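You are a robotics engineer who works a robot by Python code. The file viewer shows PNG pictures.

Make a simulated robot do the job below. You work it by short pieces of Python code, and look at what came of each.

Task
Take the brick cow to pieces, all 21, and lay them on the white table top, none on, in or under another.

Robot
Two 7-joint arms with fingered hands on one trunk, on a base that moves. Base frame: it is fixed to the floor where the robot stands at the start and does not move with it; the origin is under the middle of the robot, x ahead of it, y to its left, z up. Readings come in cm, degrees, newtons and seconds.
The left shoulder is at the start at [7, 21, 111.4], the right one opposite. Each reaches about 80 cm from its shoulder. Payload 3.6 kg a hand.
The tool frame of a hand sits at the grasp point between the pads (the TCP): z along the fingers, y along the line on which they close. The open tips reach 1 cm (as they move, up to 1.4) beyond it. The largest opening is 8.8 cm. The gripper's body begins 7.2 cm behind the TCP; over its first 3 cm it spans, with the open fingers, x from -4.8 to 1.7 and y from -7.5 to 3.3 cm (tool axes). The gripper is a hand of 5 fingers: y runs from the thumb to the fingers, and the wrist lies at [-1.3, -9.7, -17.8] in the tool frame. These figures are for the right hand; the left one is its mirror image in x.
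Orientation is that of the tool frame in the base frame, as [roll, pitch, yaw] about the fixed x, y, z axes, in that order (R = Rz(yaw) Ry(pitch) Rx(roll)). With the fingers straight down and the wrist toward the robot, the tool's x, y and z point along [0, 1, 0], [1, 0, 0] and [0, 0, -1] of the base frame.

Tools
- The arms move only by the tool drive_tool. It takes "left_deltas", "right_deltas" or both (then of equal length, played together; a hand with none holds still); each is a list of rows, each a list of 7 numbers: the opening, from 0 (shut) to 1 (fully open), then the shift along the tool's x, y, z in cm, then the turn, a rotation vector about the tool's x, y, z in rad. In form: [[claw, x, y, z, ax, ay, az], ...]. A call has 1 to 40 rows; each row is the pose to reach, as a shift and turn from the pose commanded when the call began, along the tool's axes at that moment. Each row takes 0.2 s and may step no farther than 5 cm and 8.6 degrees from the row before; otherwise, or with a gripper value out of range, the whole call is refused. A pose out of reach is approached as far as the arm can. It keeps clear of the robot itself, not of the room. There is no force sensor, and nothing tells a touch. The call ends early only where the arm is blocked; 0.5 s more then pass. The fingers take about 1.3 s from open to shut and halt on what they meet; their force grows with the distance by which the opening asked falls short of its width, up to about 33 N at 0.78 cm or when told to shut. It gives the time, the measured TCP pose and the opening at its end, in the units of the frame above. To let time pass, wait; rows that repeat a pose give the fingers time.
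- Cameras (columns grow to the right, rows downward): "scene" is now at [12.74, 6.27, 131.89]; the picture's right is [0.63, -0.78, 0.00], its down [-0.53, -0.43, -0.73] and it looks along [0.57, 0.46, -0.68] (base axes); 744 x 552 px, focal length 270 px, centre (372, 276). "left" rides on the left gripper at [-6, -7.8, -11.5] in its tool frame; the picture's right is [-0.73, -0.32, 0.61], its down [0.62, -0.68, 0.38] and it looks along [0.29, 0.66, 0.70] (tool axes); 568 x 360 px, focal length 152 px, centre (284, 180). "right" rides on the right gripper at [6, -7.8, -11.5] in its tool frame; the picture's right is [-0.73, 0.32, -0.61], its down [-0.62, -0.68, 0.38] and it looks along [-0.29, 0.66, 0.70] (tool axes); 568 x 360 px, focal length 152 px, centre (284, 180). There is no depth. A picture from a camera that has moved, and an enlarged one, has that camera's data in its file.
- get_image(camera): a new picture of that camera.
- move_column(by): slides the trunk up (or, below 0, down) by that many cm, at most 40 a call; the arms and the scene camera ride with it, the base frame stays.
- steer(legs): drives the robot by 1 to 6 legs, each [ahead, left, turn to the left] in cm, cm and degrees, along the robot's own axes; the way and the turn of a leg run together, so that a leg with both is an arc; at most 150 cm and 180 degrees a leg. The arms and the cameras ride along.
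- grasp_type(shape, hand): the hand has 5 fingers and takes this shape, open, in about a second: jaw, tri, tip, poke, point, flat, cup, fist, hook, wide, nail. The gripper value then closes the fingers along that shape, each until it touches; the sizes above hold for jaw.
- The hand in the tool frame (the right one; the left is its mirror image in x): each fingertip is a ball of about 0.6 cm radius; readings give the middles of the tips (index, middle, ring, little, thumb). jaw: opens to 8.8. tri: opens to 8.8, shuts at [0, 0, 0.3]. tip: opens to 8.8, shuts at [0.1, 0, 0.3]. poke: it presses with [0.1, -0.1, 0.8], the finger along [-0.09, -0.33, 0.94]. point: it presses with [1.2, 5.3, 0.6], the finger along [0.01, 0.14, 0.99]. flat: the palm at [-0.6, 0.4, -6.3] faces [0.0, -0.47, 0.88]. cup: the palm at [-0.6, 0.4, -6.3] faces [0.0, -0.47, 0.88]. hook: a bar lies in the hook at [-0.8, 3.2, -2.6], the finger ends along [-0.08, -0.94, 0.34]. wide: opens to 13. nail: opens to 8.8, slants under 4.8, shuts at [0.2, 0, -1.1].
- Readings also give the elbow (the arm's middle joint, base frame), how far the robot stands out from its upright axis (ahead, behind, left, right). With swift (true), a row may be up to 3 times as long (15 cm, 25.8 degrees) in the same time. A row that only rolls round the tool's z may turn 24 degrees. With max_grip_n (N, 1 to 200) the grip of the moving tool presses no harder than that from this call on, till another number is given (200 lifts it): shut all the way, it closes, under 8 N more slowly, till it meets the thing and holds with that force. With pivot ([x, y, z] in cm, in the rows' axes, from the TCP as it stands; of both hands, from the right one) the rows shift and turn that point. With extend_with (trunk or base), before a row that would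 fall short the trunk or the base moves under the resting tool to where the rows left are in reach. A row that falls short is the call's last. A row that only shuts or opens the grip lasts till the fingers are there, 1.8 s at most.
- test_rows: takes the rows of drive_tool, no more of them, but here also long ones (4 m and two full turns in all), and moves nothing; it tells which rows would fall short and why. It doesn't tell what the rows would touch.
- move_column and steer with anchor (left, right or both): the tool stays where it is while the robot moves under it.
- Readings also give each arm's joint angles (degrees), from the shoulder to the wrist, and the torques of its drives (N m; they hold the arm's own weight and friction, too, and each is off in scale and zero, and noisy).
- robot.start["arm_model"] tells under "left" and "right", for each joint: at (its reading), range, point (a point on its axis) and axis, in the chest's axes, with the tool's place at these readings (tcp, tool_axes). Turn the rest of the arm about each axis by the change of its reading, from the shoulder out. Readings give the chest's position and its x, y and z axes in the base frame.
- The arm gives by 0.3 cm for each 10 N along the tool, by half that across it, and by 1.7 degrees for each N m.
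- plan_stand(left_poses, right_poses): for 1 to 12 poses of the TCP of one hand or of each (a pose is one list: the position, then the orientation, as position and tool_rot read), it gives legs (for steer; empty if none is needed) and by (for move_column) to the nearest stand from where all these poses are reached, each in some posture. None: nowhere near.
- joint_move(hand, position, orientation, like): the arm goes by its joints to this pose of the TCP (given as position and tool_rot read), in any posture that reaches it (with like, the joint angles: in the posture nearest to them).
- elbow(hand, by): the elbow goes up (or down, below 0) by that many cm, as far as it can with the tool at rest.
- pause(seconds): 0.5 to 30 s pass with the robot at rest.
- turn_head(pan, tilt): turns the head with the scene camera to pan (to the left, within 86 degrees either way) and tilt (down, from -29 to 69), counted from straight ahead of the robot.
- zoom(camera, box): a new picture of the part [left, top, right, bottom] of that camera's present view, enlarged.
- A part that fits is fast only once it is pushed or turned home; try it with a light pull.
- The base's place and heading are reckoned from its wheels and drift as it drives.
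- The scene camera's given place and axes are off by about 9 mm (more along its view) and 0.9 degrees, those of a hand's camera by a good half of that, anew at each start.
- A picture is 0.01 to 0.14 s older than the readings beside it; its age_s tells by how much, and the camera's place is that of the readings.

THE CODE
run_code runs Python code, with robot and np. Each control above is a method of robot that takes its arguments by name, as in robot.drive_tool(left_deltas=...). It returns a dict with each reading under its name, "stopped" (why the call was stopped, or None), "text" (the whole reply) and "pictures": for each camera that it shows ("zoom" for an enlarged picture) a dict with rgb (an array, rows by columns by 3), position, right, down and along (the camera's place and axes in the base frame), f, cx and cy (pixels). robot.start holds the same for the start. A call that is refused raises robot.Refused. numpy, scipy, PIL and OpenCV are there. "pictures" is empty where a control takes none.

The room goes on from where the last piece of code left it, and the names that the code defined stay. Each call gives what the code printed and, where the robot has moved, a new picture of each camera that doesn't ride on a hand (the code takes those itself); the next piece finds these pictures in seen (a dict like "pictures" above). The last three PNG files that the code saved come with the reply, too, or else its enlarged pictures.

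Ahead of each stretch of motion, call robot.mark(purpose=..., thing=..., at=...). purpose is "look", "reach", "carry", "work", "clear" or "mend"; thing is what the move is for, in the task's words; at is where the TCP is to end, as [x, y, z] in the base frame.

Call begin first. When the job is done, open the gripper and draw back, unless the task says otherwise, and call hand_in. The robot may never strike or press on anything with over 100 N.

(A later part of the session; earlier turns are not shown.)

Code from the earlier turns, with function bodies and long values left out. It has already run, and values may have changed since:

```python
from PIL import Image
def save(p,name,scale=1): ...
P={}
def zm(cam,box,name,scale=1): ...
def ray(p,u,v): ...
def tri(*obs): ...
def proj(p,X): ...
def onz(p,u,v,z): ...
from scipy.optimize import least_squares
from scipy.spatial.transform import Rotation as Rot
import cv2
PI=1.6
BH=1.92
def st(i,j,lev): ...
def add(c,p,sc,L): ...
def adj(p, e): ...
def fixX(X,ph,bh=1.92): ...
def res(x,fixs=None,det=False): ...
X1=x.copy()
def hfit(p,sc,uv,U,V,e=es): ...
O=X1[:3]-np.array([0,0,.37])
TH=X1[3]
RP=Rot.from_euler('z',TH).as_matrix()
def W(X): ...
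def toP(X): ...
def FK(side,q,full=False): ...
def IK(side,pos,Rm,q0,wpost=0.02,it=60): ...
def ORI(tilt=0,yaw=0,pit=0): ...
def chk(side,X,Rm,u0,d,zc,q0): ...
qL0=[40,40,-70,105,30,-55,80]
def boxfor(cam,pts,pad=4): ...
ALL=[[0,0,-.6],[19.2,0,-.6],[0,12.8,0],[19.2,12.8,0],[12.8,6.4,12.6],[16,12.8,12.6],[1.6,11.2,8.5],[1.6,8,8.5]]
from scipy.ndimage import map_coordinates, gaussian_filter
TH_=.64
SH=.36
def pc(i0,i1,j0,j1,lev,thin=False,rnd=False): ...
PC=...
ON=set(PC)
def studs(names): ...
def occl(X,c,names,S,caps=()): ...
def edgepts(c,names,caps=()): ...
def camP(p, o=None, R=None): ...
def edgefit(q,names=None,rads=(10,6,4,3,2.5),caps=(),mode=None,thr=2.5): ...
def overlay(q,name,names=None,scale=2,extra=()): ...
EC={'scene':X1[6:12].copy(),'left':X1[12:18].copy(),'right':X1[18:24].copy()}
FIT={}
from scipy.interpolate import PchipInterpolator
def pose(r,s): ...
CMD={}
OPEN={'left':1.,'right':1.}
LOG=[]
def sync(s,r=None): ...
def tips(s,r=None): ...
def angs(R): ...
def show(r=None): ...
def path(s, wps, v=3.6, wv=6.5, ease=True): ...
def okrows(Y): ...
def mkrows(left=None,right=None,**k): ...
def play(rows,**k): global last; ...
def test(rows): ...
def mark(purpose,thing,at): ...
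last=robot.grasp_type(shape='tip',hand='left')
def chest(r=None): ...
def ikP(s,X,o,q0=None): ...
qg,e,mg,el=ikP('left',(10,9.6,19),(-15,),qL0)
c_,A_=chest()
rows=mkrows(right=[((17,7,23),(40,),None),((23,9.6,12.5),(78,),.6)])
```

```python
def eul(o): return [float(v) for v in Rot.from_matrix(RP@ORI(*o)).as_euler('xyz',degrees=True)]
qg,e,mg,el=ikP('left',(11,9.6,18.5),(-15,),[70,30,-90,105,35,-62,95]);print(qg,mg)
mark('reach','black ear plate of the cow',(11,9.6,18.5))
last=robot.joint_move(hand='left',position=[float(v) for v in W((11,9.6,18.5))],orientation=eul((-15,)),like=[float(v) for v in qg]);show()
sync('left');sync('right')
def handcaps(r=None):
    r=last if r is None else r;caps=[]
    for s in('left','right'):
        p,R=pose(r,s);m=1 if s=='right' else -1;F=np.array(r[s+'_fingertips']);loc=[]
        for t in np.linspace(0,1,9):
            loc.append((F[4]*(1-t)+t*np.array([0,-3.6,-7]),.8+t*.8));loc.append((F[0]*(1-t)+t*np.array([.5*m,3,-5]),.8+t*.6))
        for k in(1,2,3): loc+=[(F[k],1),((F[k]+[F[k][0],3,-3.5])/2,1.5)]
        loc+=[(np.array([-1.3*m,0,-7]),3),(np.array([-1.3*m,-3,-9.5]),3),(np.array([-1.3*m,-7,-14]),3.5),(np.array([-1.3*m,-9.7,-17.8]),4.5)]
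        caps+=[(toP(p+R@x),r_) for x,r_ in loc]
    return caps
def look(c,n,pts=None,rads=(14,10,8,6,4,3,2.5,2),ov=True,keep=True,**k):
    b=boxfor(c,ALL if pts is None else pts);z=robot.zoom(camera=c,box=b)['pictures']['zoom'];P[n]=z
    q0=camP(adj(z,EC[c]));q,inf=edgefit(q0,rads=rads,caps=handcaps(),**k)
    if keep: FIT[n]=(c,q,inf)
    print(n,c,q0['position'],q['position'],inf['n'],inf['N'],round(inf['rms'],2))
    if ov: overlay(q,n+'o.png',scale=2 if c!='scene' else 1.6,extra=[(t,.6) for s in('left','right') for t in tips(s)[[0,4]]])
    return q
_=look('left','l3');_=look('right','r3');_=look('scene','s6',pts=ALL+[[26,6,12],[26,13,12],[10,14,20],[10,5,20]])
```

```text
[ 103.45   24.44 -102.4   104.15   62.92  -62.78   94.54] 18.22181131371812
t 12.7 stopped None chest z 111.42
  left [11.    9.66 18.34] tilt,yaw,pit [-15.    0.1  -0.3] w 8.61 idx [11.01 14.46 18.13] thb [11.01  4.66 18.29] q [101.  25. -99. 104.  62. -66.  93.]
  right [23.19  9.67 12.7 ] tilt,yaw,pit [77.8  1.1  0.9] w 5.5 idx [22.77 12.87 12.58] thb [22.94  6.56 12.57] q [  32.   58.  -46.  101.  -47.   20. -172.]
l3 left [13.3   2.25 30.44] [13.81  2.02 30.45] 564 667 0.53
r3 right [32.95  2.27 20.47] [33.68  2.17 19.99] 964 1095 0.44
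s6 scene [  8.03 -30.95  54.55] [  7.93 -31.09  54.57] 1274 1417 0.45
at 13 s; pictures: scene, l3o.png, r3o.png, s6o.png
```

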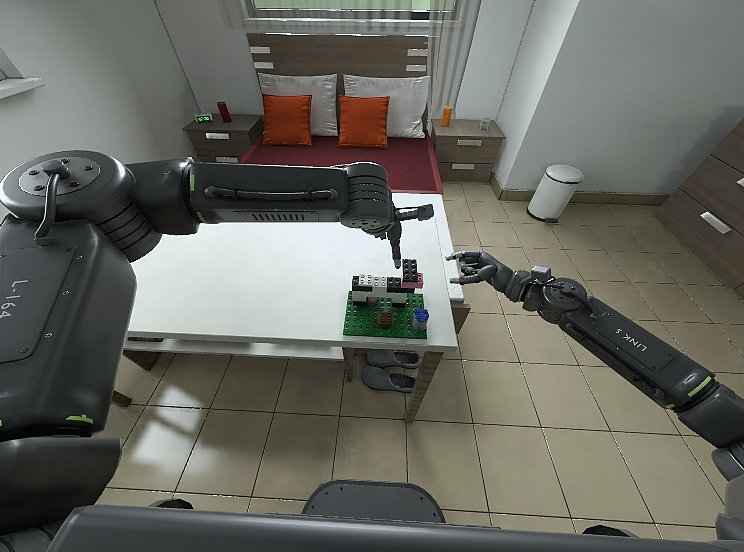

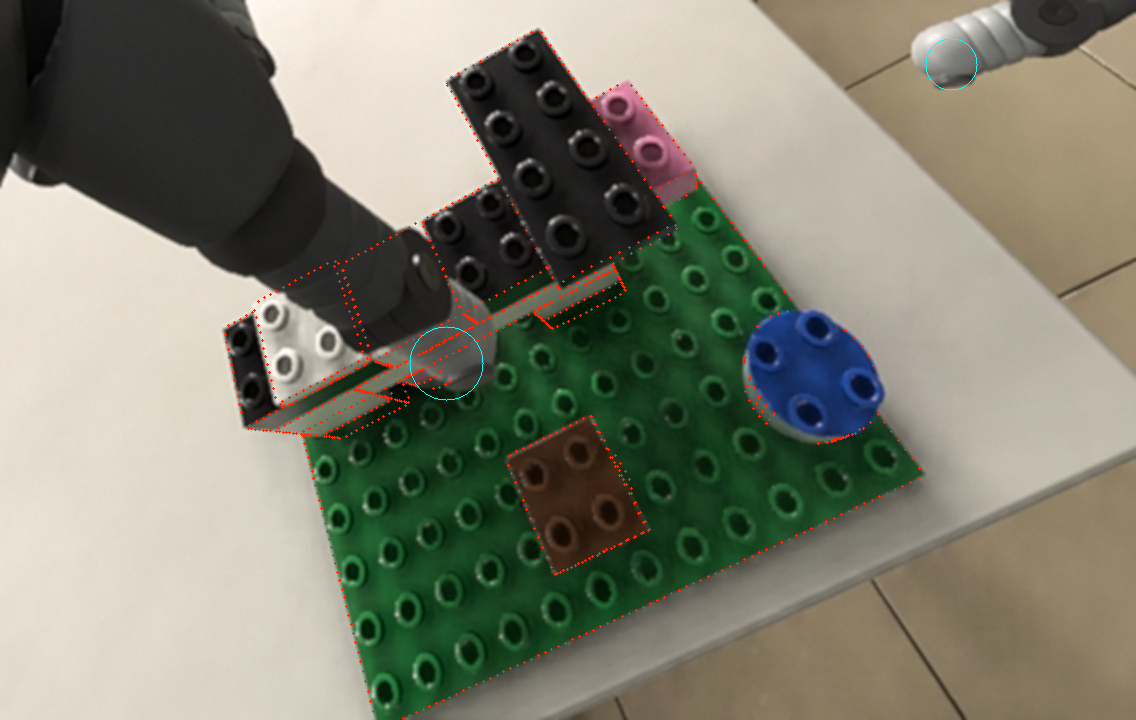

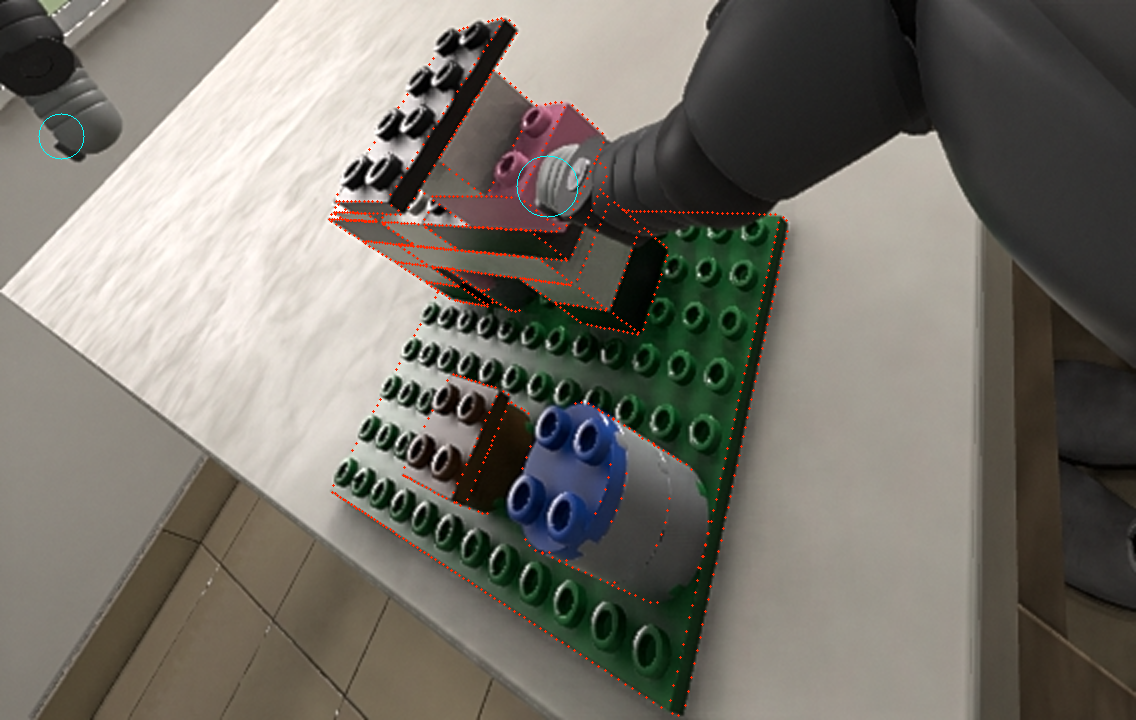

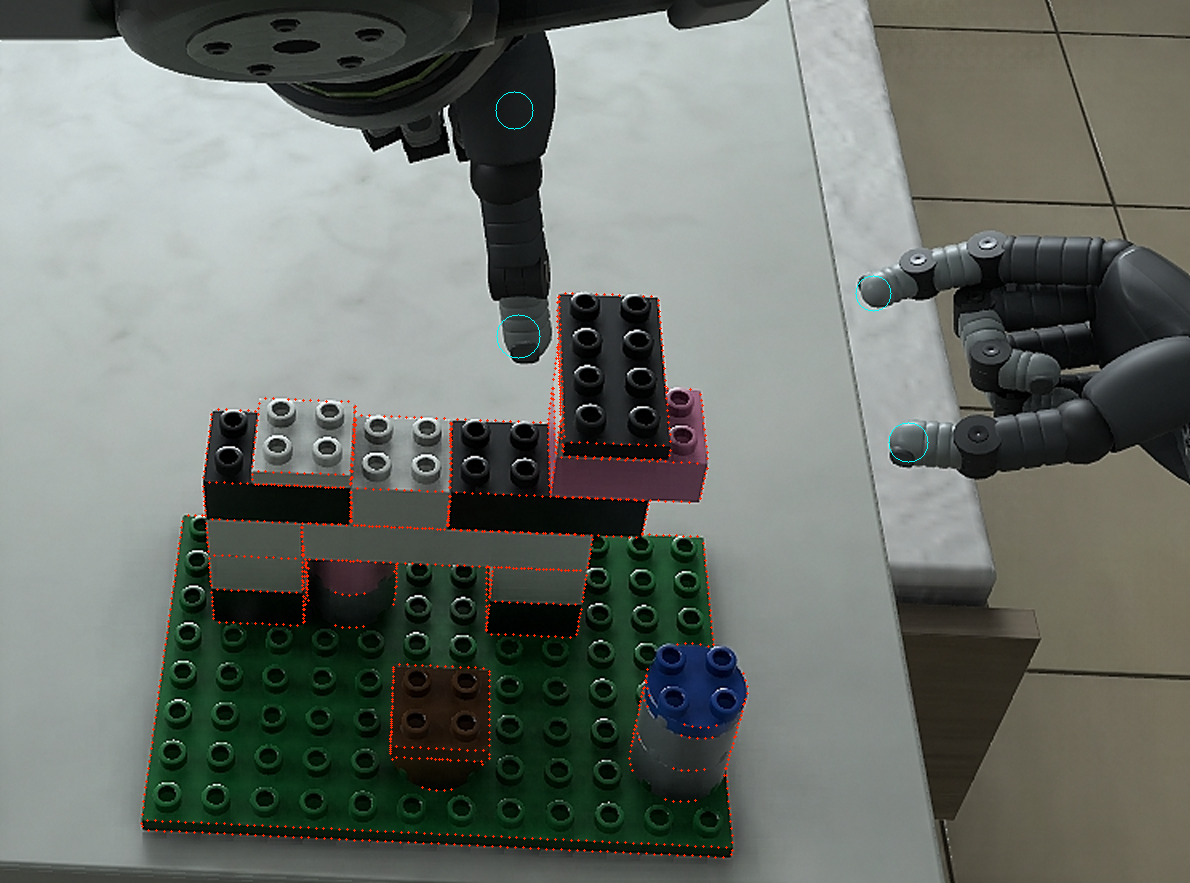

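```python
PRE=['z0','s1','l1','r1'];TIPOBS=[]
def bundle(free_s=True,use=None,quiet=False):
    use=[n for n in FIT if n!='z0'] if use is None else use
    sub={n:np.random.RandomState(0).permutation(FIT[n][2]['n'])[:120] for n in use}
    def rs(x):
        out=[];s=x[8] if free_s else 1.;out.append([(x[8]-1)/.05]);E={c:x[9+6*k:15+6*k] for k,c in enumerate(('scene','left','right'))}
        for c in E:
            f=1 if c=='scene' else .55;out+=[E[c][:3]/np.radians(.55*f),E[c][3:]/(np.array([.5,.5,1.])*f)]
        out.append((x[4:8]-x[:4])/np.array([.5,.5,.03,.01]))
        for i,n in enumerate(use):
            c,q,inf=FIT[n];pp=x[4:8] if n in PRE else x[:4];d=x[27+6*i:33+6*i];k=sub[n]
            cam=adj(adj(P[n],E[c]),d);Xw=pp[:3]+(inf['X'][k]*s)@Rot.from_euler('z',pp[3]).as_matrix().T
            out+=[((proj(cam,Xw)-proj(q,inf['X'][k]))*inf['nr'][k]).sum(1)/.8,d[:3]/np.radians(.1),d[3:]/.05]
        for c,p,Xw,uv in TIPOBS:
            cam=adj(p,E[c]);zz=(Xw-cam['position'])@cam['along'];out.append((proj(cam,Xw)[0]-uv)/p['f']*zz/.08)
        return np.concatenate(out)
    x0=np.r_[O,TH,O,TH,1,EC['scene'],EC['left'],EC['right'],np.zeros(6*len(use))]
    so=least_squares(rs,x0,x_scale='jac');x=so.x;sd=np.sqrt(np.diag(np.linalg.inv(so.jac.T@so.jac)))
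    if not quiet:
        print('O',x[:3],round(np.degrees(x[3]),2),'sd',sd[:3],'s',round(x[8],4),round(sd[8],4),'cost',round(so.cost,1))
        for k in range(3): print('  ',np.degrees(x[9+6*k:12+6*k]),x[12+6*k:15+6*k],sd[12+6*k:15+6*k])
        if TIPOBS: print('tipres',so.fun[-2*len(TIPOBS):]*.08)
    return x
xa=bundle(True);xb=bundle(False)
```

```text
O [47.27 31.66 78.73] -69.16 sd [0.15 0.08 0.07] s 0.9935 0.0016 cost 22.4
   [0.12 0.6  0.09] [-0.54 -0.46 -2.29] [0.1  0.13 0.13]
   [ 0.37 -0.05  0.14] [0.26 0.44 0.21] [0.09 0.12 0.12]
   [ 0.07 -0.26 -0.26] [0.41 0.53 0.11] [0.08 0.12 0.11]
O [47.27 31.73 78.59] -69.14 sd [0.15 0.08 0.06] s 1.0 0.05 cost 31.0
   [0.11 0.59 0.08] [-0.55 -0.48 -2.56] [0.1  0.13 0.11]
   [ 0.37 -0.04  0.13] [0.13 0.47 0.16] [0.08 0.12 0.12]
   [ 0.06 -0.28 -0.27] [0.51 0.47 0.05] [0.07 0.12 0.11]
at 13 s; pictures: none, as the robot has not moved
```

```python
def setcal(x):
    global O,TH,RP
    O=x[:3].copy();TH=x[3];RP=Rot.from_euler('z',TH).as_matrix()
    for k,c in enumerate(('scene','left','right')): EC[c]=x[9+6*k:15+6*k].copy()
setcal(xa)
def tipW(s,i,r=None):
    r=last if r is None else r;p,R=pose(r,s);return p+R@np.array(r[s+'_fingertips'][i])
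def patch(c,Xw,half=2.0,size=360,marks=None,boxes=False):
    p=robot.get_image(camera=c)['pictures'][c];q=adj(p,EC[c]);uv=proj(q,Xw)[0];zz=(Xw-q['position'])@q['along'];h,w=p['rgb'].shape[:2]
    if zz<1 or not(0<uv[0]<w and 0<uv[1]<h): return np.zeros((size,size,3),np.uint8),None
    rp=max(half*p['f']/zz,12);b=[int(max(0,uv[0]-rp)),int(max(0,uv[1]-rp)),int(min(w,uv[0]+rp)),int(min(h,uv[1]+rp))]
    z=robot.zoom(camera=c,box=b)['pictures']['zoom'];q=adj(z,EC[c])
    # a virtual camera looking straight at the point
    a=Xw-q['position'];D=np.linalg.norm(a);a/=D;rt=np.cross(a,[0,0,1.]);rt/=np.linalg.norm(rt);dn=np.cross(a,rt)
    v=dict(position=q['position'],right=rt,down=dn,along=a,f=size/2/half*D,cx=size/2,cy=size/2)
    g=np.mgrid[:size,:size];X=q['position']+10*(a+rt*((g[1].ravel()-size/2)/v['f'])[:,None]+dn*((g[0].ravel()-size/2)/v['f'])[:,None])
    m=proj(q,X).reshape(size,size,2).astype(np.float32);im=cv2.remap(np.asarray(z['rgb']).astype(np.uint8),m[...,0],m[...,1],cv2.INTER_CUBIC)
    im=(255*(im/255.)**.75).astype(np.uint8);v['rgb']=im.copy()
    if boxes:
        X,_=edgepts(toP(v['position']),sorted(ON))
        for a_,b_ in proj(v,W(X)):
            if 0<a_<size and 0<b_<size: cv2.circle(im,(int(round(a_)),int(round(b_))),1,(255,40,0),-1)
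    for Y in ([Xw] if marks is None else marks):
        a_,b_=proj(v,Y)[0]
        if abs(a_)<3e3 and abs(b_)<3e3: cv2.circle(im,(int(round(a_)),int(round(b_))),int(.6*v['f']/np.linalg.norm(Y-v['position'])),(0,255,255),1)
    return im,v
ims=[np.hstack([patch(c,tipW(s,i),1.8,300)[0] for s,i in(('left',0),('left',4),('right',0),('right',4))]) for c in('scene','left','right')]
Image.fromarray(np.vstack(ims)).save('tips.png')
```

```text
at 13 s; pictures: tips.png
```

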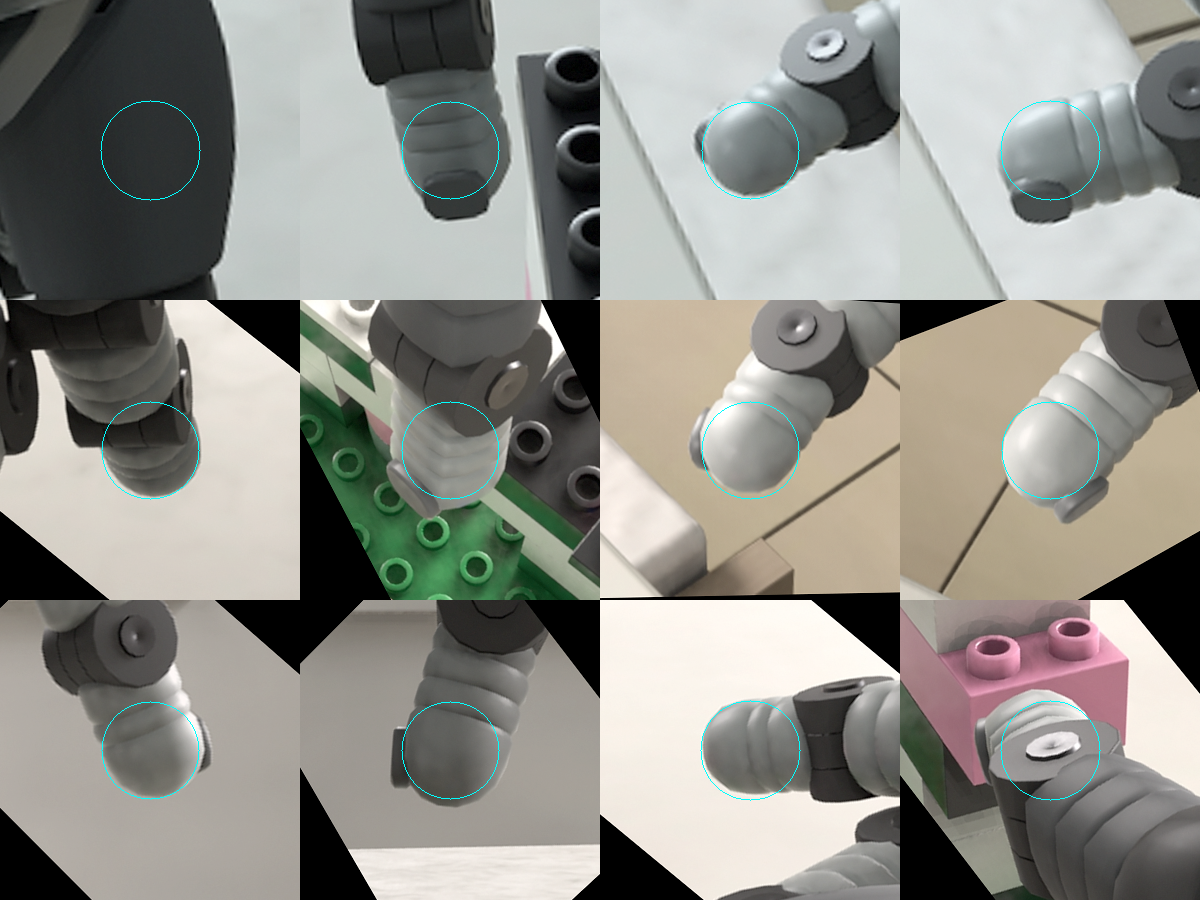

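```python
SC=float(xa[8])
def W(X): return O+SC*np.asarray(X,float)@RP.T
def toP(X): return (np.asarray(X,float)-O)@RP/SC
def camP(p):
    q=dict(p);q['position']=toP(p['position'])
    for k in ('right','down','along'): q[k]=np.array(p[k])@RP
    return q
pr,Rr=pose(last,'right');pl,Rl=pose(last,'left')
i1,v1=patch('scene',pr+Rr@[0,0,-3.5],6,600,marks=[tipW('right',i) for i in range(5)])
i2,v2=patch('left',pr+Rr@[0,0,-3.5],6,600,marks=[tipW('right',i) for i in range(5)])
i3,v3=patch('right',pl+Rl@[0,0,-3.5],6,600,marks=[tipW('left',i) for i in range(5)])
i4,v4=patch('right',pr+Rr@[0,0,-3.5],6,600,marks=[tipW('right',i) for i in range(5)])
Image.fromarray(np.vstack([np.hstack([i1,i2]),np.hstack([i3,i4])])).save('hand.png');show();print(last['right_fingertips'],last['left_fingertips'])
```

```text
t 12.7 stopped None chest z 111.42
  left [11.24 10.13 18.01] tilt,yaw,pit [-15.   -0.   -0.3] w 8.61 idx [11.27 14.97 17.81] thb [11.24  5.11 17.97] q [101.  25. -99. 104.  62. -66.  93.]
  right [23.51 10.11 12.34] tilt,yaw,pit [77.8  1.   0.9] w 5.5 idx [23.1  13.33 12.22] thb [23.25  6.98 12.21] q [  32.   58.  -46.  101.  -47.   20. -172.]
[[-0.04, 3.2, 0.42], [-0.7, -0.3, -3.91], [-2.08, -0.56, -4.69], [-3.16, -0.74, -5.24], [-0.06, -3.11, 0.28]] [[0.03, 4.81, 0.18], [0.78, -0.29, -3.89], [2.18, -0.59, -4.58], [3.12, -0.69, -5.25], [0.01, -4.99, 0.07]]
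at 13 s; pictures: hand.png
```

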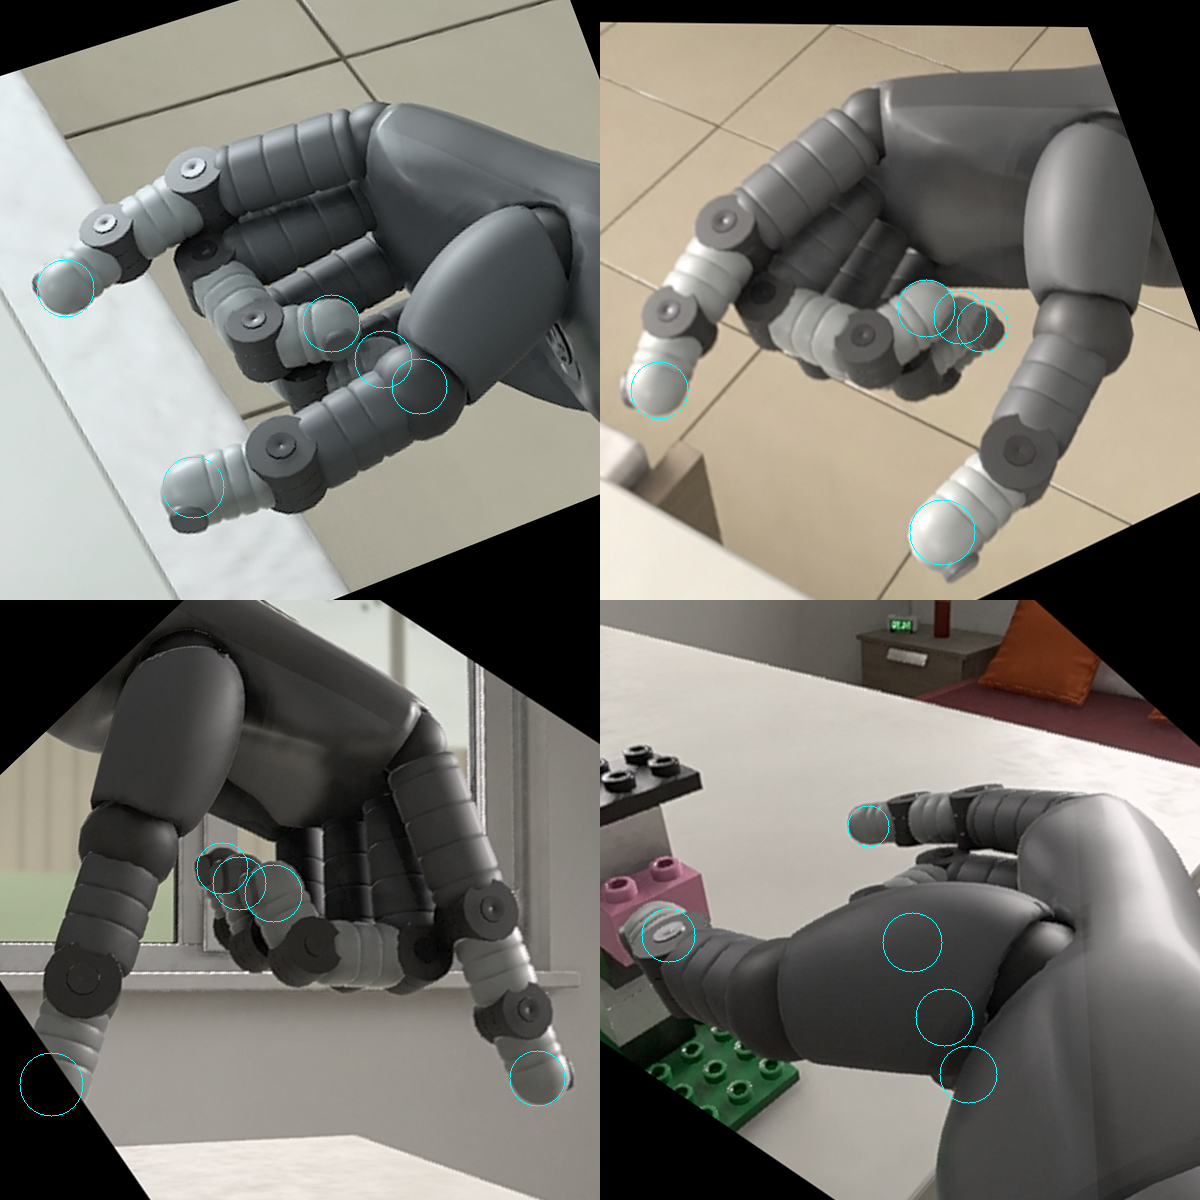

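```python
for n,a,b in [('midDIP',(253,320),(268,334)),('midPIP',(207,251),(163,293)),('idxDIP',(106,223),(72,316)),('idxPIP',(193,166),(123,219)),('thIP',(280,446),(419,451)),('idxMCP',(372,128),(268,115)),('thMCP',(425,390),(487,330))]:
    X,e=tri((v1,*a),(v2,*b));print(n,(X-pr)@Rr,e)
def onplane(v,uv,p,R,x):
    o,d=ray(v,*uv);o=(o-p)@R;d=d@R;return o+d*(x-o[0])/d[0]
print('left mid DIP',onplane(v3,(313,345),pl,Rl,.8),'PIP',onplane(v3,(418,350),pl,Rl,.9),'front',onplane(v3,(370,391),pl,Rl,2.2),onplane(v3,(370,388),pl,Rl,.9))
print('ringDIP',onplane(v1,(297,392),pr,Rr,-2.2),onplane(v2,(325,375),pr,Rr,-2.2),'ringPIP',onplane(v2,(214,355),pr,Rr,-2.3))
```

```text
midDIP [-0.08  0.18 -2.53] [0.04, 0.04]
midPIP [-0.53  2.87 -2.58] [0.01, 0.01]
idxDIP [ 0.76  3.54 -0.84] [0.05, 0.05]
idxPIP [ 0.99  3.78 -3.03] [0.02, 0.02]
thIP [ 0.68 -3.76 -1.45] [0.01, 0.01]
idxMCP [ 1.08  2.46 -6.56] [0.03, 0.03]
thMCP [ 0.07 -3.61 -4.53] [0.01, 0.01]
left mid DIP [ 0.8   0.49 -2.8 ] PIP [ 0.9   2.88 -2.75] front [ 2.2   2.23 -2.18] [ 0.9   1.7  -1.92]
ringDIP [-2.2  -0.24 -2.85] [-2.2  -0.55 -3.17] ringPIP [-2.3  1.9 -2.5]
at 13 s; pictures: none, as the robot has not moved
```

```python
def handsph(s,gap):
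    yi=gap/2+.58;yt=gap/2+.68;zi=np.interp(gap,[0,3,5,8.6],[.3,.45,.42,.18]);zt=np.interp(gap,[0,3,5,8.6],[.3,.35,.28,.08])
    g=lambda a,b,c:np.interp(gap,[0,5,8.6],[a,b,c])
    ch=[[((0,yi,zi),.58),((.2,g(1.6,3.55,4.5),-.85),.64),((.35,g(2.9,3.8,4.0),-3.05),.7),((.7,2.5,-6.5),.95)],
        [((0,-yt,zt),.68),((0,-g(2.0,3.75,4.9),-1.45),.78),((0,-g(2.8,3.6,4.2),-4.5),.9),((.2,-3,-6.5),1.4)],
        [((-.7,-.3,-3.9),.6),((-.8,.35,-2.6),.63),((-.9,2.9,-2.6),.68),((-.9,2.5,-6.5),.9)],
        [((-2.1,-.56,-4.7),.6),((-2.2,0,-3.1),.63),((-2.3,2.3,-2.8),.68),((-2.3,2.3,-6.7),.9)],
        [((-3.15,-.74,-5.2),.55),((-3.3,-.2,-3.9),.6),((-3.5,1.7,-3.6),.65),((-3.7,1.7,-7),.9)],
        [((.3,1.5,-7.7),1.4),((0,-4.5,-10.7),1.7)],[((-3.4,1.3,-7.9),1.4),((-3,-4.5,-10.7),1.8)],
        [((-1.3,-5.5,-12.2),3.2),((-1.3,-9.7,-17.8),4.6)],[((1.5,-7.8,-13.5),1.),((6.2,-8.4,-12.2),1.9)]]
    S=[]
    for c in ch:
        for (a,ra),(b,rb) in zip(c[:-1],c[1:]):
            for t in np.linspace(0,1,5)[:-1]: S.append(np.r_[np.array(a)*(1-t)+np.array(b)*t,ra*(1-t)+rb*t])
        S.append(np.r_[c[-1][0],c[-1][1]])
    S=np.array(S)
    if s=='left': S[:,0]*=-1
    return S
def tcp(s,X,o,gap=3.2):
    S=handsph(s,gap);return np.array(X,float)-ORI(*o)@np.array([0,0,(S[0,2]+S[13,2])/2])
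def sph(s,T,o,gap):
    S=handsph(s,gap);R=ORI(*o) if len(np.shape(o))==1 else o;return np.c_[np.array(T)+S[:,:3]@R.T,S[:,3]]
def dist_piece(S,b):
    if b['rnd']:
        m=(b['lo']+b['hi'])/2;d=np.c_[np.linalg.norm(S[:,:2]-m[:2],axis=1)-1.6,np.abs(S[:,2]-m[2])-(b['hi'][2]-m[2])]
    else: d=np.maximum(b['lo']-S[:,:3],S[:,:3]-b['hi'])
    return np.linalg.norm(np.maximum(d,0),axis=1)+np.minimum(d.max(1),0)-S[:,3]
LAID={}
def clear(S,names,skip=(),k=3):
    out=[]
    for n in names:
        d=dist_piece(S,PC[n])
        if n in skip: d[[0,1,2,13,14,15]]=9
        out.append((round(d.min(),2),n,int(d.argmin())))
    st_=studs(names)
    if len(st_):
        d=np.stack([np.linalg.norm(S[:,None,:2]-st_[None,:,:2],axis=2)-.48,np.abs(S[:,None,2]-st_[None,:,2]-.18)-.18],-1)
        d=np.linalg.norm(np.maximum(d,0),axis=2)+np.minimum(d.max(2),0)-S[:,3:4];i=np.unravel_index(d.argmin(),d.shape);out.append((round(d.min(),2),'stud',int(i[0])))
    for n,b in LAID.items(): d=dist_piece(S,b);out.append((round(d.min(),2),'laid'+n,int(d.argmin())))
    d=S[:,2]-S[:,3]+.64;out.append((round(d.min(),2),'table',int(d.argmin())))
    return [(float(a),b,c) for a,b,c in sorted(out)[:k]]
def hh(S1,S2):
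    d=np.linalg.norm(S1[:,None,:3]-S2[None,:,:3],axis=2)-S1[:,3:4]-S2[None,:,3];i=np.unravel_index(d.argmin(),d.shape);return round(float(d.min()),2),int(i[0]),int(i[1])
def pair(names,Ln,LX,Lo,Rn,RX,Ro,lg=3.2,rg=3.2):
    SL=sph('left',tcp('left',LX,Lo,lg),Lo,lg);SR=sph('right',tcp('right',RX,Ro,rg),Ro,rg)
    print(Ln,LX,Lo,clear(SL,names,Ln),'|',Rn,RX,Ro,clear(SR,names,Rn),'| hands',hh(SL,SR))
for tl,tr in[(-15,78),(-10,78),(-15,72),(0,78)]: pair(sorted(ON),'A',(14.4,9.6,11.78),(tl,),'B',(15.2,9.6,10.4),(tr,),lg=6.4)
sync('left');sync('right')
TL=tcp('left',(14.4,9.6,11.78),(-12,),6.4);TR=tcp('right',(15.2,9.6,10.4),(75,))
rows=mkrows(left=[(TL+[-.3,0,2.5],(-12,),None,2),(TL,None,.95,1.2)],right=[(TR+[3,0,.2],(75,),None,2),(TR,None,.55,1.2)]);print(len(rows['left']));test(rows)
```

```text
A (14.4, 9.6, 11.78) (-15,) [(0.19, 'A', 3), (0.51, 'stud', 14), (1.61, 'B', 0)] | B (15.2, 9.6, 10.4) (78,) [(0.12, 'A', 4), (0.27, 'C', 32), (0.42, 'stud', 31)] | hands (0.94, 13, 14)
A (14.4, 9.6, 11.78) (-10,) [(0.2, 'A', 3), (0.53, 'stud', 14), (1.61, 'B', 0)] | B (15.2, 9.6, 10.4) (78,) [(0.12, 'A', 4), (0.27, 'C', 32), (0.42, 'stud', 31)] | hands (0.94, 13, 14)
A (14.4, 9.6, 11.78) (-15,) [(0.19, 'A', 3), (0.51, 'stud', 14), (1.61, 'B', 0)] | B (15.2, 9.6, 10.4) (72,) [(-0.01, 'A', 4), (0.38, 'C', 13), (0.46, 'B', 3)] | hands (0.91, 13, 14)
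A (14.4, 9.6, 11.78) (0,) [(0.19, 'A', 3), (0.52, 'stud', 3), (1.61, 'B', 0)] | B (15.2, 9.6, 10.4) (78,) [(0.12, 'A', 4), (0.27, 'C', 32), (0.42, 'stud', 31)] | hands (0.94, 13, 14)
6
every row is in reach
left fingertips at the last pose, as now bent (base frame): [[65.7, 23.4, 90.7], [60.4, 23.1, 94.5], [59.6, 24.3, 94.9], [59.1, 25.3, 95.3], [56.6, 19.9, 90.7]]
right fingertips at the last pose, as now bent (base frame): [[64.4, 22.1, 89.1], [62.7, 16.8, 89.5], [62.8, 15.8, 88.4], [63.0, 14.9, 87.6], [58.5, 19.8, 89.1]]
at 13 s; pictures: scene
```

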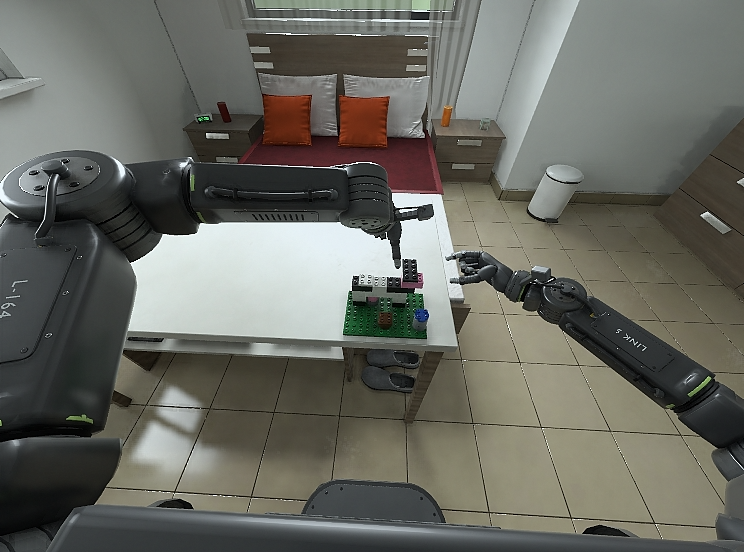

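```python
TL=tcp('left',(14.4,9.6,11.78),(-12,),6.4);TR=tcp('right',(15.3,9.6,10.27),(78,))
mark('reach','black ear plate (left) and white head brick under it (right)',TL)
rows=mkrows(left=[(TL+[-.2,0,1.5],(-12,),.97,2)],right=[(TR+[1.8,0,.1],(78,),.56,2)]);play(rows);show()
for s in CMD: print(s,'cmd',toP(CMD[s][0]))
_=look('left','l4',ov=False,rads=(6,4,3,2.5,2));_=look('right','r4',rads=(6,4,3,2.5,2))
```

```text
t 14.7 stopped None chest z 111.5
  left [14.07  9.39 13.69] tilt,yaw,pit [-12.    0.1  -0. ] w 7.73 idx [14.14 14.36 13.5 ] thb [14.02  4.49 13.55] q [  98.   18. -102.  102.   57.  -67.   98.]
  right [17.46  9.52 10.47] tilt,yaw,pit [78.1  0.7  0.6] w 4.76 idx [17.13 12.58 10.33] thb [17.15  6.42 10.39] q [  33.   51.  -51.  103.  -66.   13. -156.]
left cmd [14.15  9.6  13.54]
right cmd [17.49  9.6  10.45]
l4 left [17.72  1.37 25.85] [17.77  1.29 25.91] 453 839 0.55
r4 right [27.56  1.44 18.09] [27.55  1.62 18.15] 844 960 0.44
at 17 s; pictures: scene, r4o.png
```

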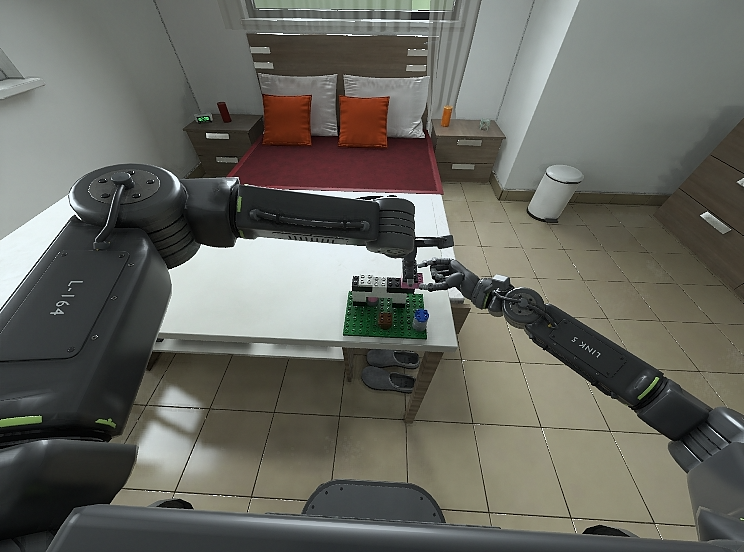

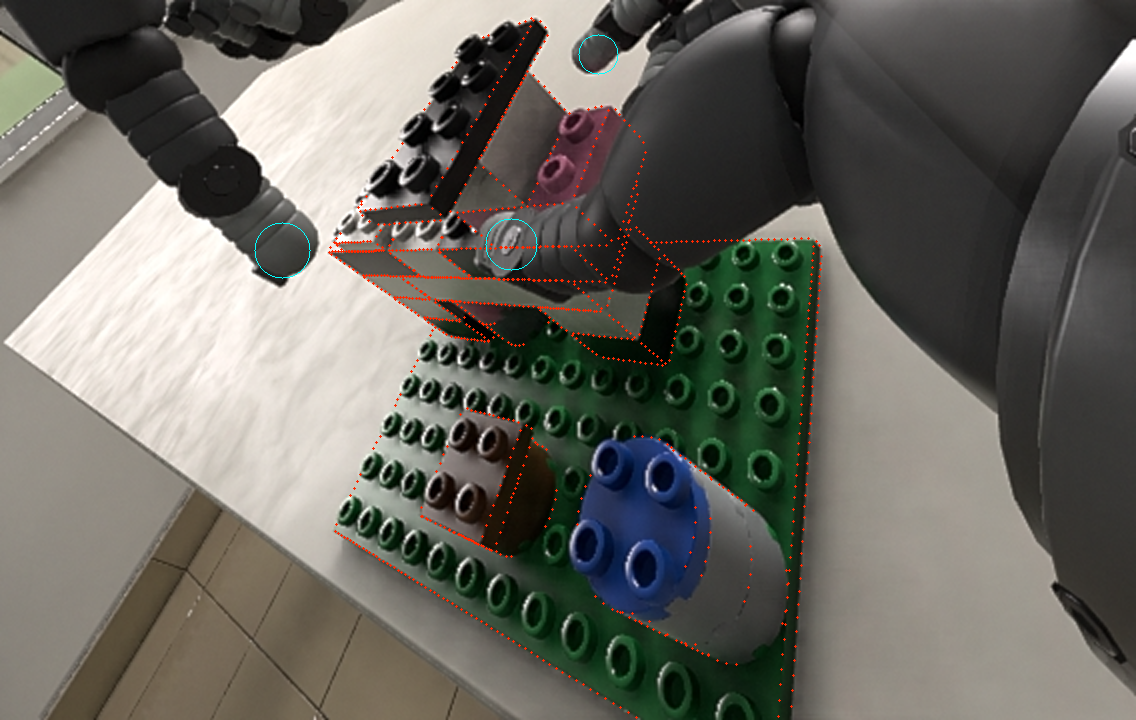

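```python
r=robot.get_image(camera='left');print([k for k in r if k!='pictures'])
print(robot.test_rows(left_deltas=[[.97,0,0,0,0,0,0]],right_deltas=[[.56,0,0,0,0,0,0]])['text'])
print([tipW(s,i) for s in('left','right') for i in(0,4)])
x=bundle(True)
ims=[np.hstack([patch(c,W([15,9.6,11.5]),6.5,560,marks=[tipW(s,i) for s in('left','right') for i in(0,4)],boxes=True)[0] for c in cc]) for cc in(('scene','left'),)]
Image.fromarray(np.vstack(ims)).save('v.png')
```

```text
['stopped', 'text', 'taken']
every row is in reach
left fingertips at the last pose, as now bent (base frame): [[65.7, 23.6, 92.2], [60.3, 23.3, 96.0], [59.5, 24.5, 96.4], [59.0, 25.5, 96.8], [56.6, 20.1, 92.2]]
right fingertips at the last pose, as now bent (base frame): [[64.9, 20.2, 89.1], [63.4, 15.0, 89.3], [63.4, 14.0, 88.1], [63.6, 13.3, 87.3], [59.2, 18.1, 89.1]]
[array([65.6 , 23.61, 92.14]), array([56.39, 20.23, 92.2 ]), array([65.01, 20.2 , 89.  ]), array([59.29, 18.01, 89.06])]
O [47.25 31.67 78.7 ] -69.17 sd [0.14 0.07 0.06] s 0.9934 0.0013 cost 28.4
   [0.11 0.6  0.09] [-0.56 -0.42 -2.27] [0.09 0.13 0.12]
   [ 0.41 -0.07  0.15] [0.29 0.46 0.2 ] [0.07 0.11 0.11]
   [ 0.01 -0.32 -0.28] [0.41 0.5  0.17] [0.07 0.12 0.11]
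at 23 s; pictures: scene, v.png
```

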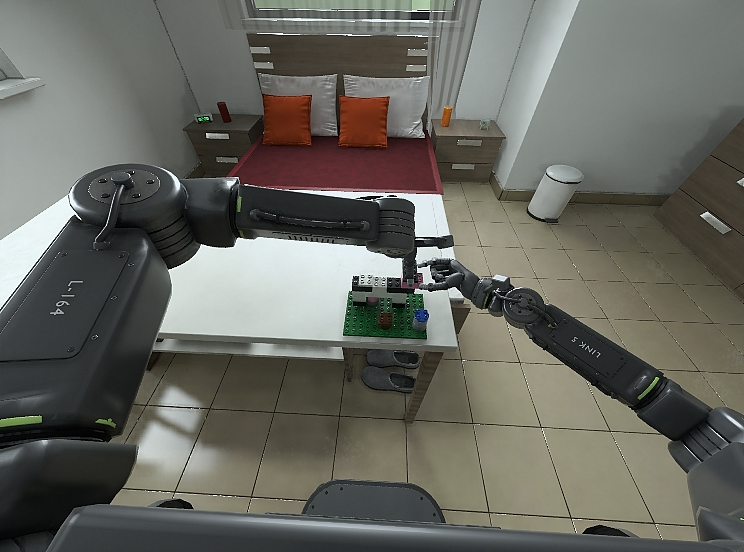

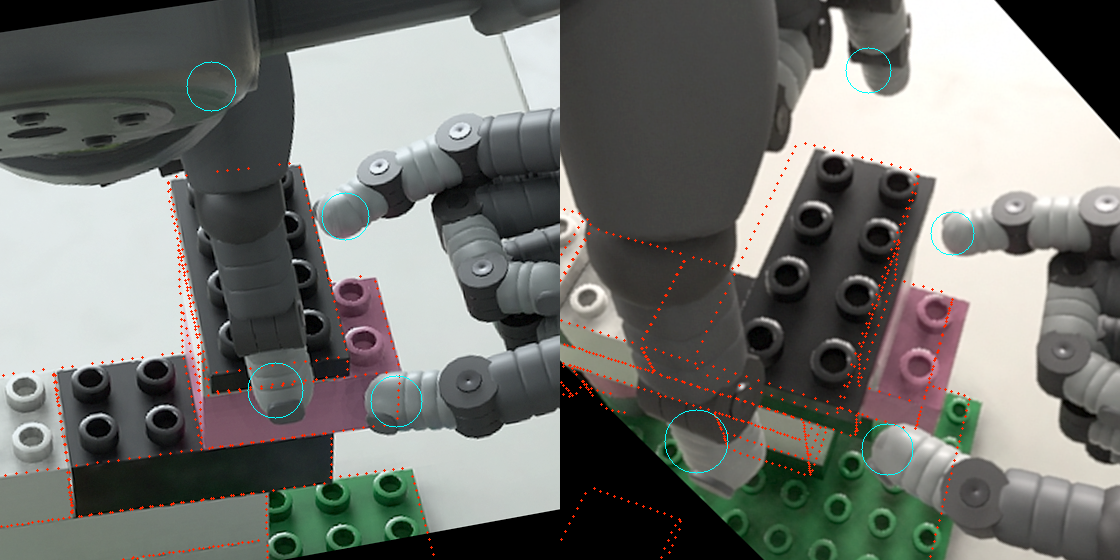

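```python
print('l4',toP(P['l4']['position']),np.round(P['l4']['along'],4).tolist())
for k in range(4):
    for c in('left','right'):
        r=robot.get_image(camera=c);p=r['pictures'][c];print(c,toP(p['position']),np.round(p['along'],4).tolist(),np.round(p['right'],4).tolist(),p['age_s'])
    _=look('left','tmp',ov=(k==3),keep=False,rads=(10,8,6,4,3,2.5,2))
pl,Rl=pose(last,'left');print('from last',toP(pl+Rl@[-6,-7.8,-11.5]))
```

```text
l4 [17.76  1.61 26.34] [0.5651, 0.3608, -0.742]
left [17.76  1.61 26.35] [0.5651, 0.3608, -0.742] [-0.0053, -0.8977, -0.4405] 0.03
right [27.46  1.6  18.75] [0.3928, 0.8141, -0.4276] [0.5658, -0.5805, -0.5855] 0.045
tmp left [17.72  1.37 25.86] [17.32  1.34 25.9 ] 670 829 0.51
left [17.76  1.61 26.35] [0.5651, 0.3608, -0.742] [-0.0053, -0.8977, -0.4405] 0.019
right [27.46  1.6  18.75] [0.3927, 0.8141, -0.4276] [0.5658, -0.5805, -0.5855] 0.044
tmp left [17.72  1.37 25.86] [17.31  1.34 25.91] 671 829 0.5
left [17.76  1.61 26.35] [0.5651, 0.3607, -0.742] [-0.0053, -0.8977, -0.4405] 0.018
right [27.46  1.6  18.75] [0.3928, 0.8141, -0.4276] [0.5658, -0.5805, -0.5856] 0.034
tmp left [17.72  1.37 25.86] [17.32  1.35 25.9 ] 672 829 0.5
left [17.76  1.61 26.35] [0.5651, 0.3608, -0.742] [-0.0053, -0.8977, -0.4405] 0.037
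right [27.46  1.6  18.75] [0.3928, 0.8141, -0.4276] [0.5658, -0.5805, -0.5856] 0.029
tmp left [17.72  1.37 25.86] [17.32  1.33 25.91] 668 829 0.51
from last [17.58  1.54 26.26]
at 33 s; pictures: tmpo.png
```

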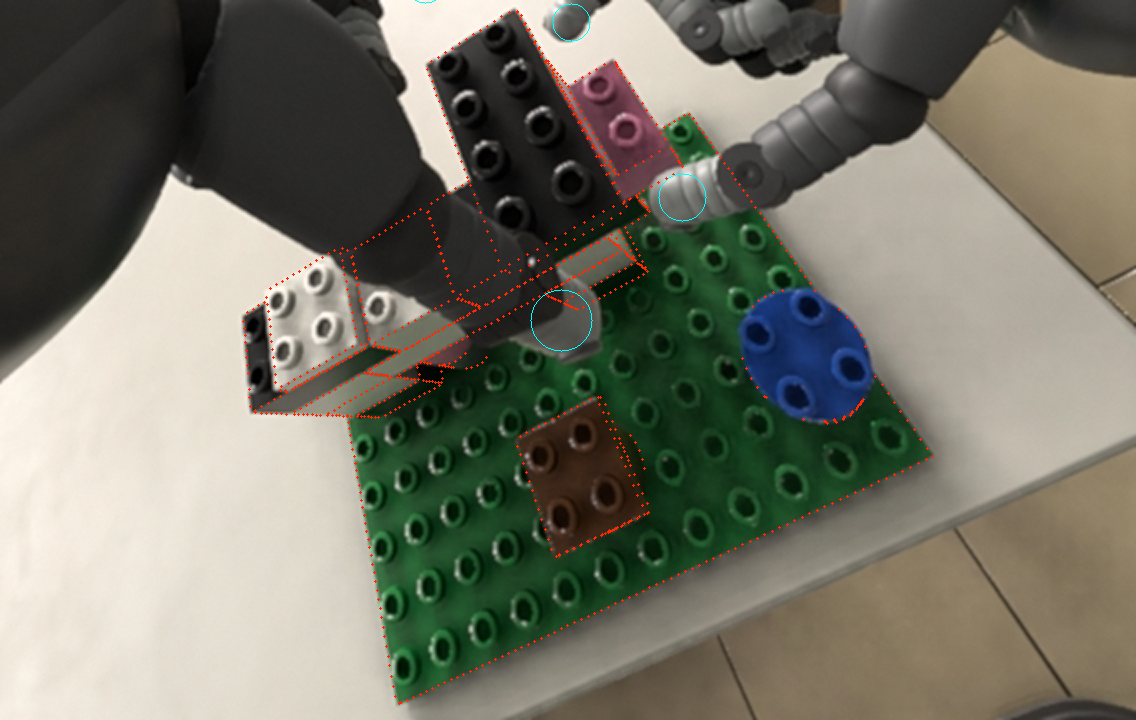

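```python
def cam2T(q): return np.array(q['position'],float),np.array([q['right'],q['down'],q['along']],float).T
TC={}
for s,n,(p,R) in[('left','l3',(W([11.24,10.13,18.01]),RP@ORI(-15,0,-.3))),('right','r3',(pr,Rr))]:
    c,A=cam2T(adj(P[n],EC[s]));TC[s]=(R.T@(c-p),R.T@A);print(s,TC[s][0])
def camfromtool(s,z,pR=None):
    p,R=pose(last,s) if pR is None else pR;q=dict(z);q['position']=p+R@TC[s][0];q['right'],q['down'],q['along']=(R@TC[s][1]).T;return q
def toolfromcam(s,q):
    c,A=cam2T(q);R=A@TC[s][1].T;return c-R@TC[s][0]/SC,R
def angsP(R): return angs(RP@R)
for s in('left','right'):
    z=robot.zoom(camera=s,box=boxfor(s,ALL))['pictures']['zoom']
    c1,A1=cam2T(adj(z,EC[s]));c2,A2=cam2T(camfromtool(s,z));print(s,'picture vs tool reading',(c1-c2)@RP,np.degrees(Rot.from_matrix(A1@A2.T).as_rotvec())@RP)
    q,inf=edgefit(camP(camfromtool(s,z)),rads=(12,10,8,6,4,3,2.5,2),caps=handcaps());T,R=toolfromcam(s,q);print('  seen',T,angsP(R),inf['n'],inf['N'],'read',toP(pose(last,s)[0]),angs(pose(last,s)[1]),'cmd',toP(CMD[s][0]))
_adj=adj
def patch(c,Xw,half=2.0,size=360,marks=None,boxes=False,names=None):
    cam=lambda p:adj(p,EC[c]) if c=='scene' else camfromtool(c,p)
    p=robot.get_image(camera=c)['pictures'][c];q=cam(p);uv=proj(q,Xw)[0];zz=(Xw-q['position'])@q['along'];h,w=p['rgb'].shape[:2]
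    if zz<1 or not(0<uv[0]<w and 0<uv[1]<h): return np.zeros((size,size,3),np.uint8),None
    a=Xw-q['position'];D=np.linalg.norm(a);a/=D;rt=np.cross(a,[0,0,1.]);rt/=np.linalg.norm(rt);dn=np.cross(a,rt)
    cs=proj(q,[Xw+half*(i*rt+j*dn) for i in(-1,1) for j in(-1,1)]);b=[int(max(0,cs[:,0].min()-1)),int(max(0,cs[:,1].min()-1)),int(min(w,cs[:,0].max()+2)),int(min(h,cs[:,1].max()+2))]
    z=robot.zoom(camera=c,box=b)['pictures']['zoom'];q=cam(z)
    v=dict(position=q['position'],right=rt,down=dn,along=a,f=size/2/half*D,cx=size/2,cy=size/2)
    g=np.mgrid[:size,:size];X=q['position']+10*(a+rt*((g[1].ravel()-size/2)/v['f'])[:,None]+dn*((g[0].ravel()-size/2)/v['f'])[:,None])
    m=proj(q,X).reshape(size,size,2).astype(np.float32);im=cv2.remap(np.asarray(z['rgb']).astype(np.uint8),m[...,0],m[...,1],cv2.INTER_CUBIC)
    im=(255*(im/255.)**.75).astype(np.uint8);v['rgb']=im.copy()
    if boxes:
        X,_=edgepts(toP(v['position']),sorted(ON) if names is None else names)
        for a_,b_ in proj(v,W(X)):
            if 0<a_<size and 0<b_<size: cv2.circle(im,(int(round(a_)),int(round(b_))),1,(255,40,0),-1)
    for Y in ([Xw] if marks is None else marks):
        a_,b_=proj(v,Y)[0]
        if abs(a_)<3e3 and abs(b_)<3e3: cv2.circle(im,(int(round(a_)),int(round(b_))),int(.6*v['f']/np.linalg.norm(Y-v['position'])),(0,255,255),1)
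    return im,v
ims=[np.hstack([patch(c,tipW(s,i),1.8,300,boxes=True)[0] for s,i in(('left',0),('left',4),('right',0),('right',4))]) for c in('scene','left','right')]
Image.fromarray(np.vstack(ims)).save('tips.png')
```

```text
left [ -5.61  -8.06 -11.17]
right [  5.37  -7.9  -11.46]
left picture vs tool reading [ 0.45  0.08 -0.  ] [-0.14 -0.13 -0.11]
  seen [14.13  9.46 13.73] [-11.93   0.04  -0.02] 647 812 read [14.07  9.39 13.69] [-12.     0.06  -0.  ] cmd [14.15  9.6  13.54]
right picture vs tool reading [-0.08 -0.13 -0.03] [-0.13  0.03 -0.06]
  seen [17.34  9.53 10.5 ] [78.21  0.17 -0.05] 847 959 read [17.46  9.52 10.47] [78.1   0.66  0.6 ] cmd [17.49  9.6  10.45]
at 49 s; pictures: tips.png
```

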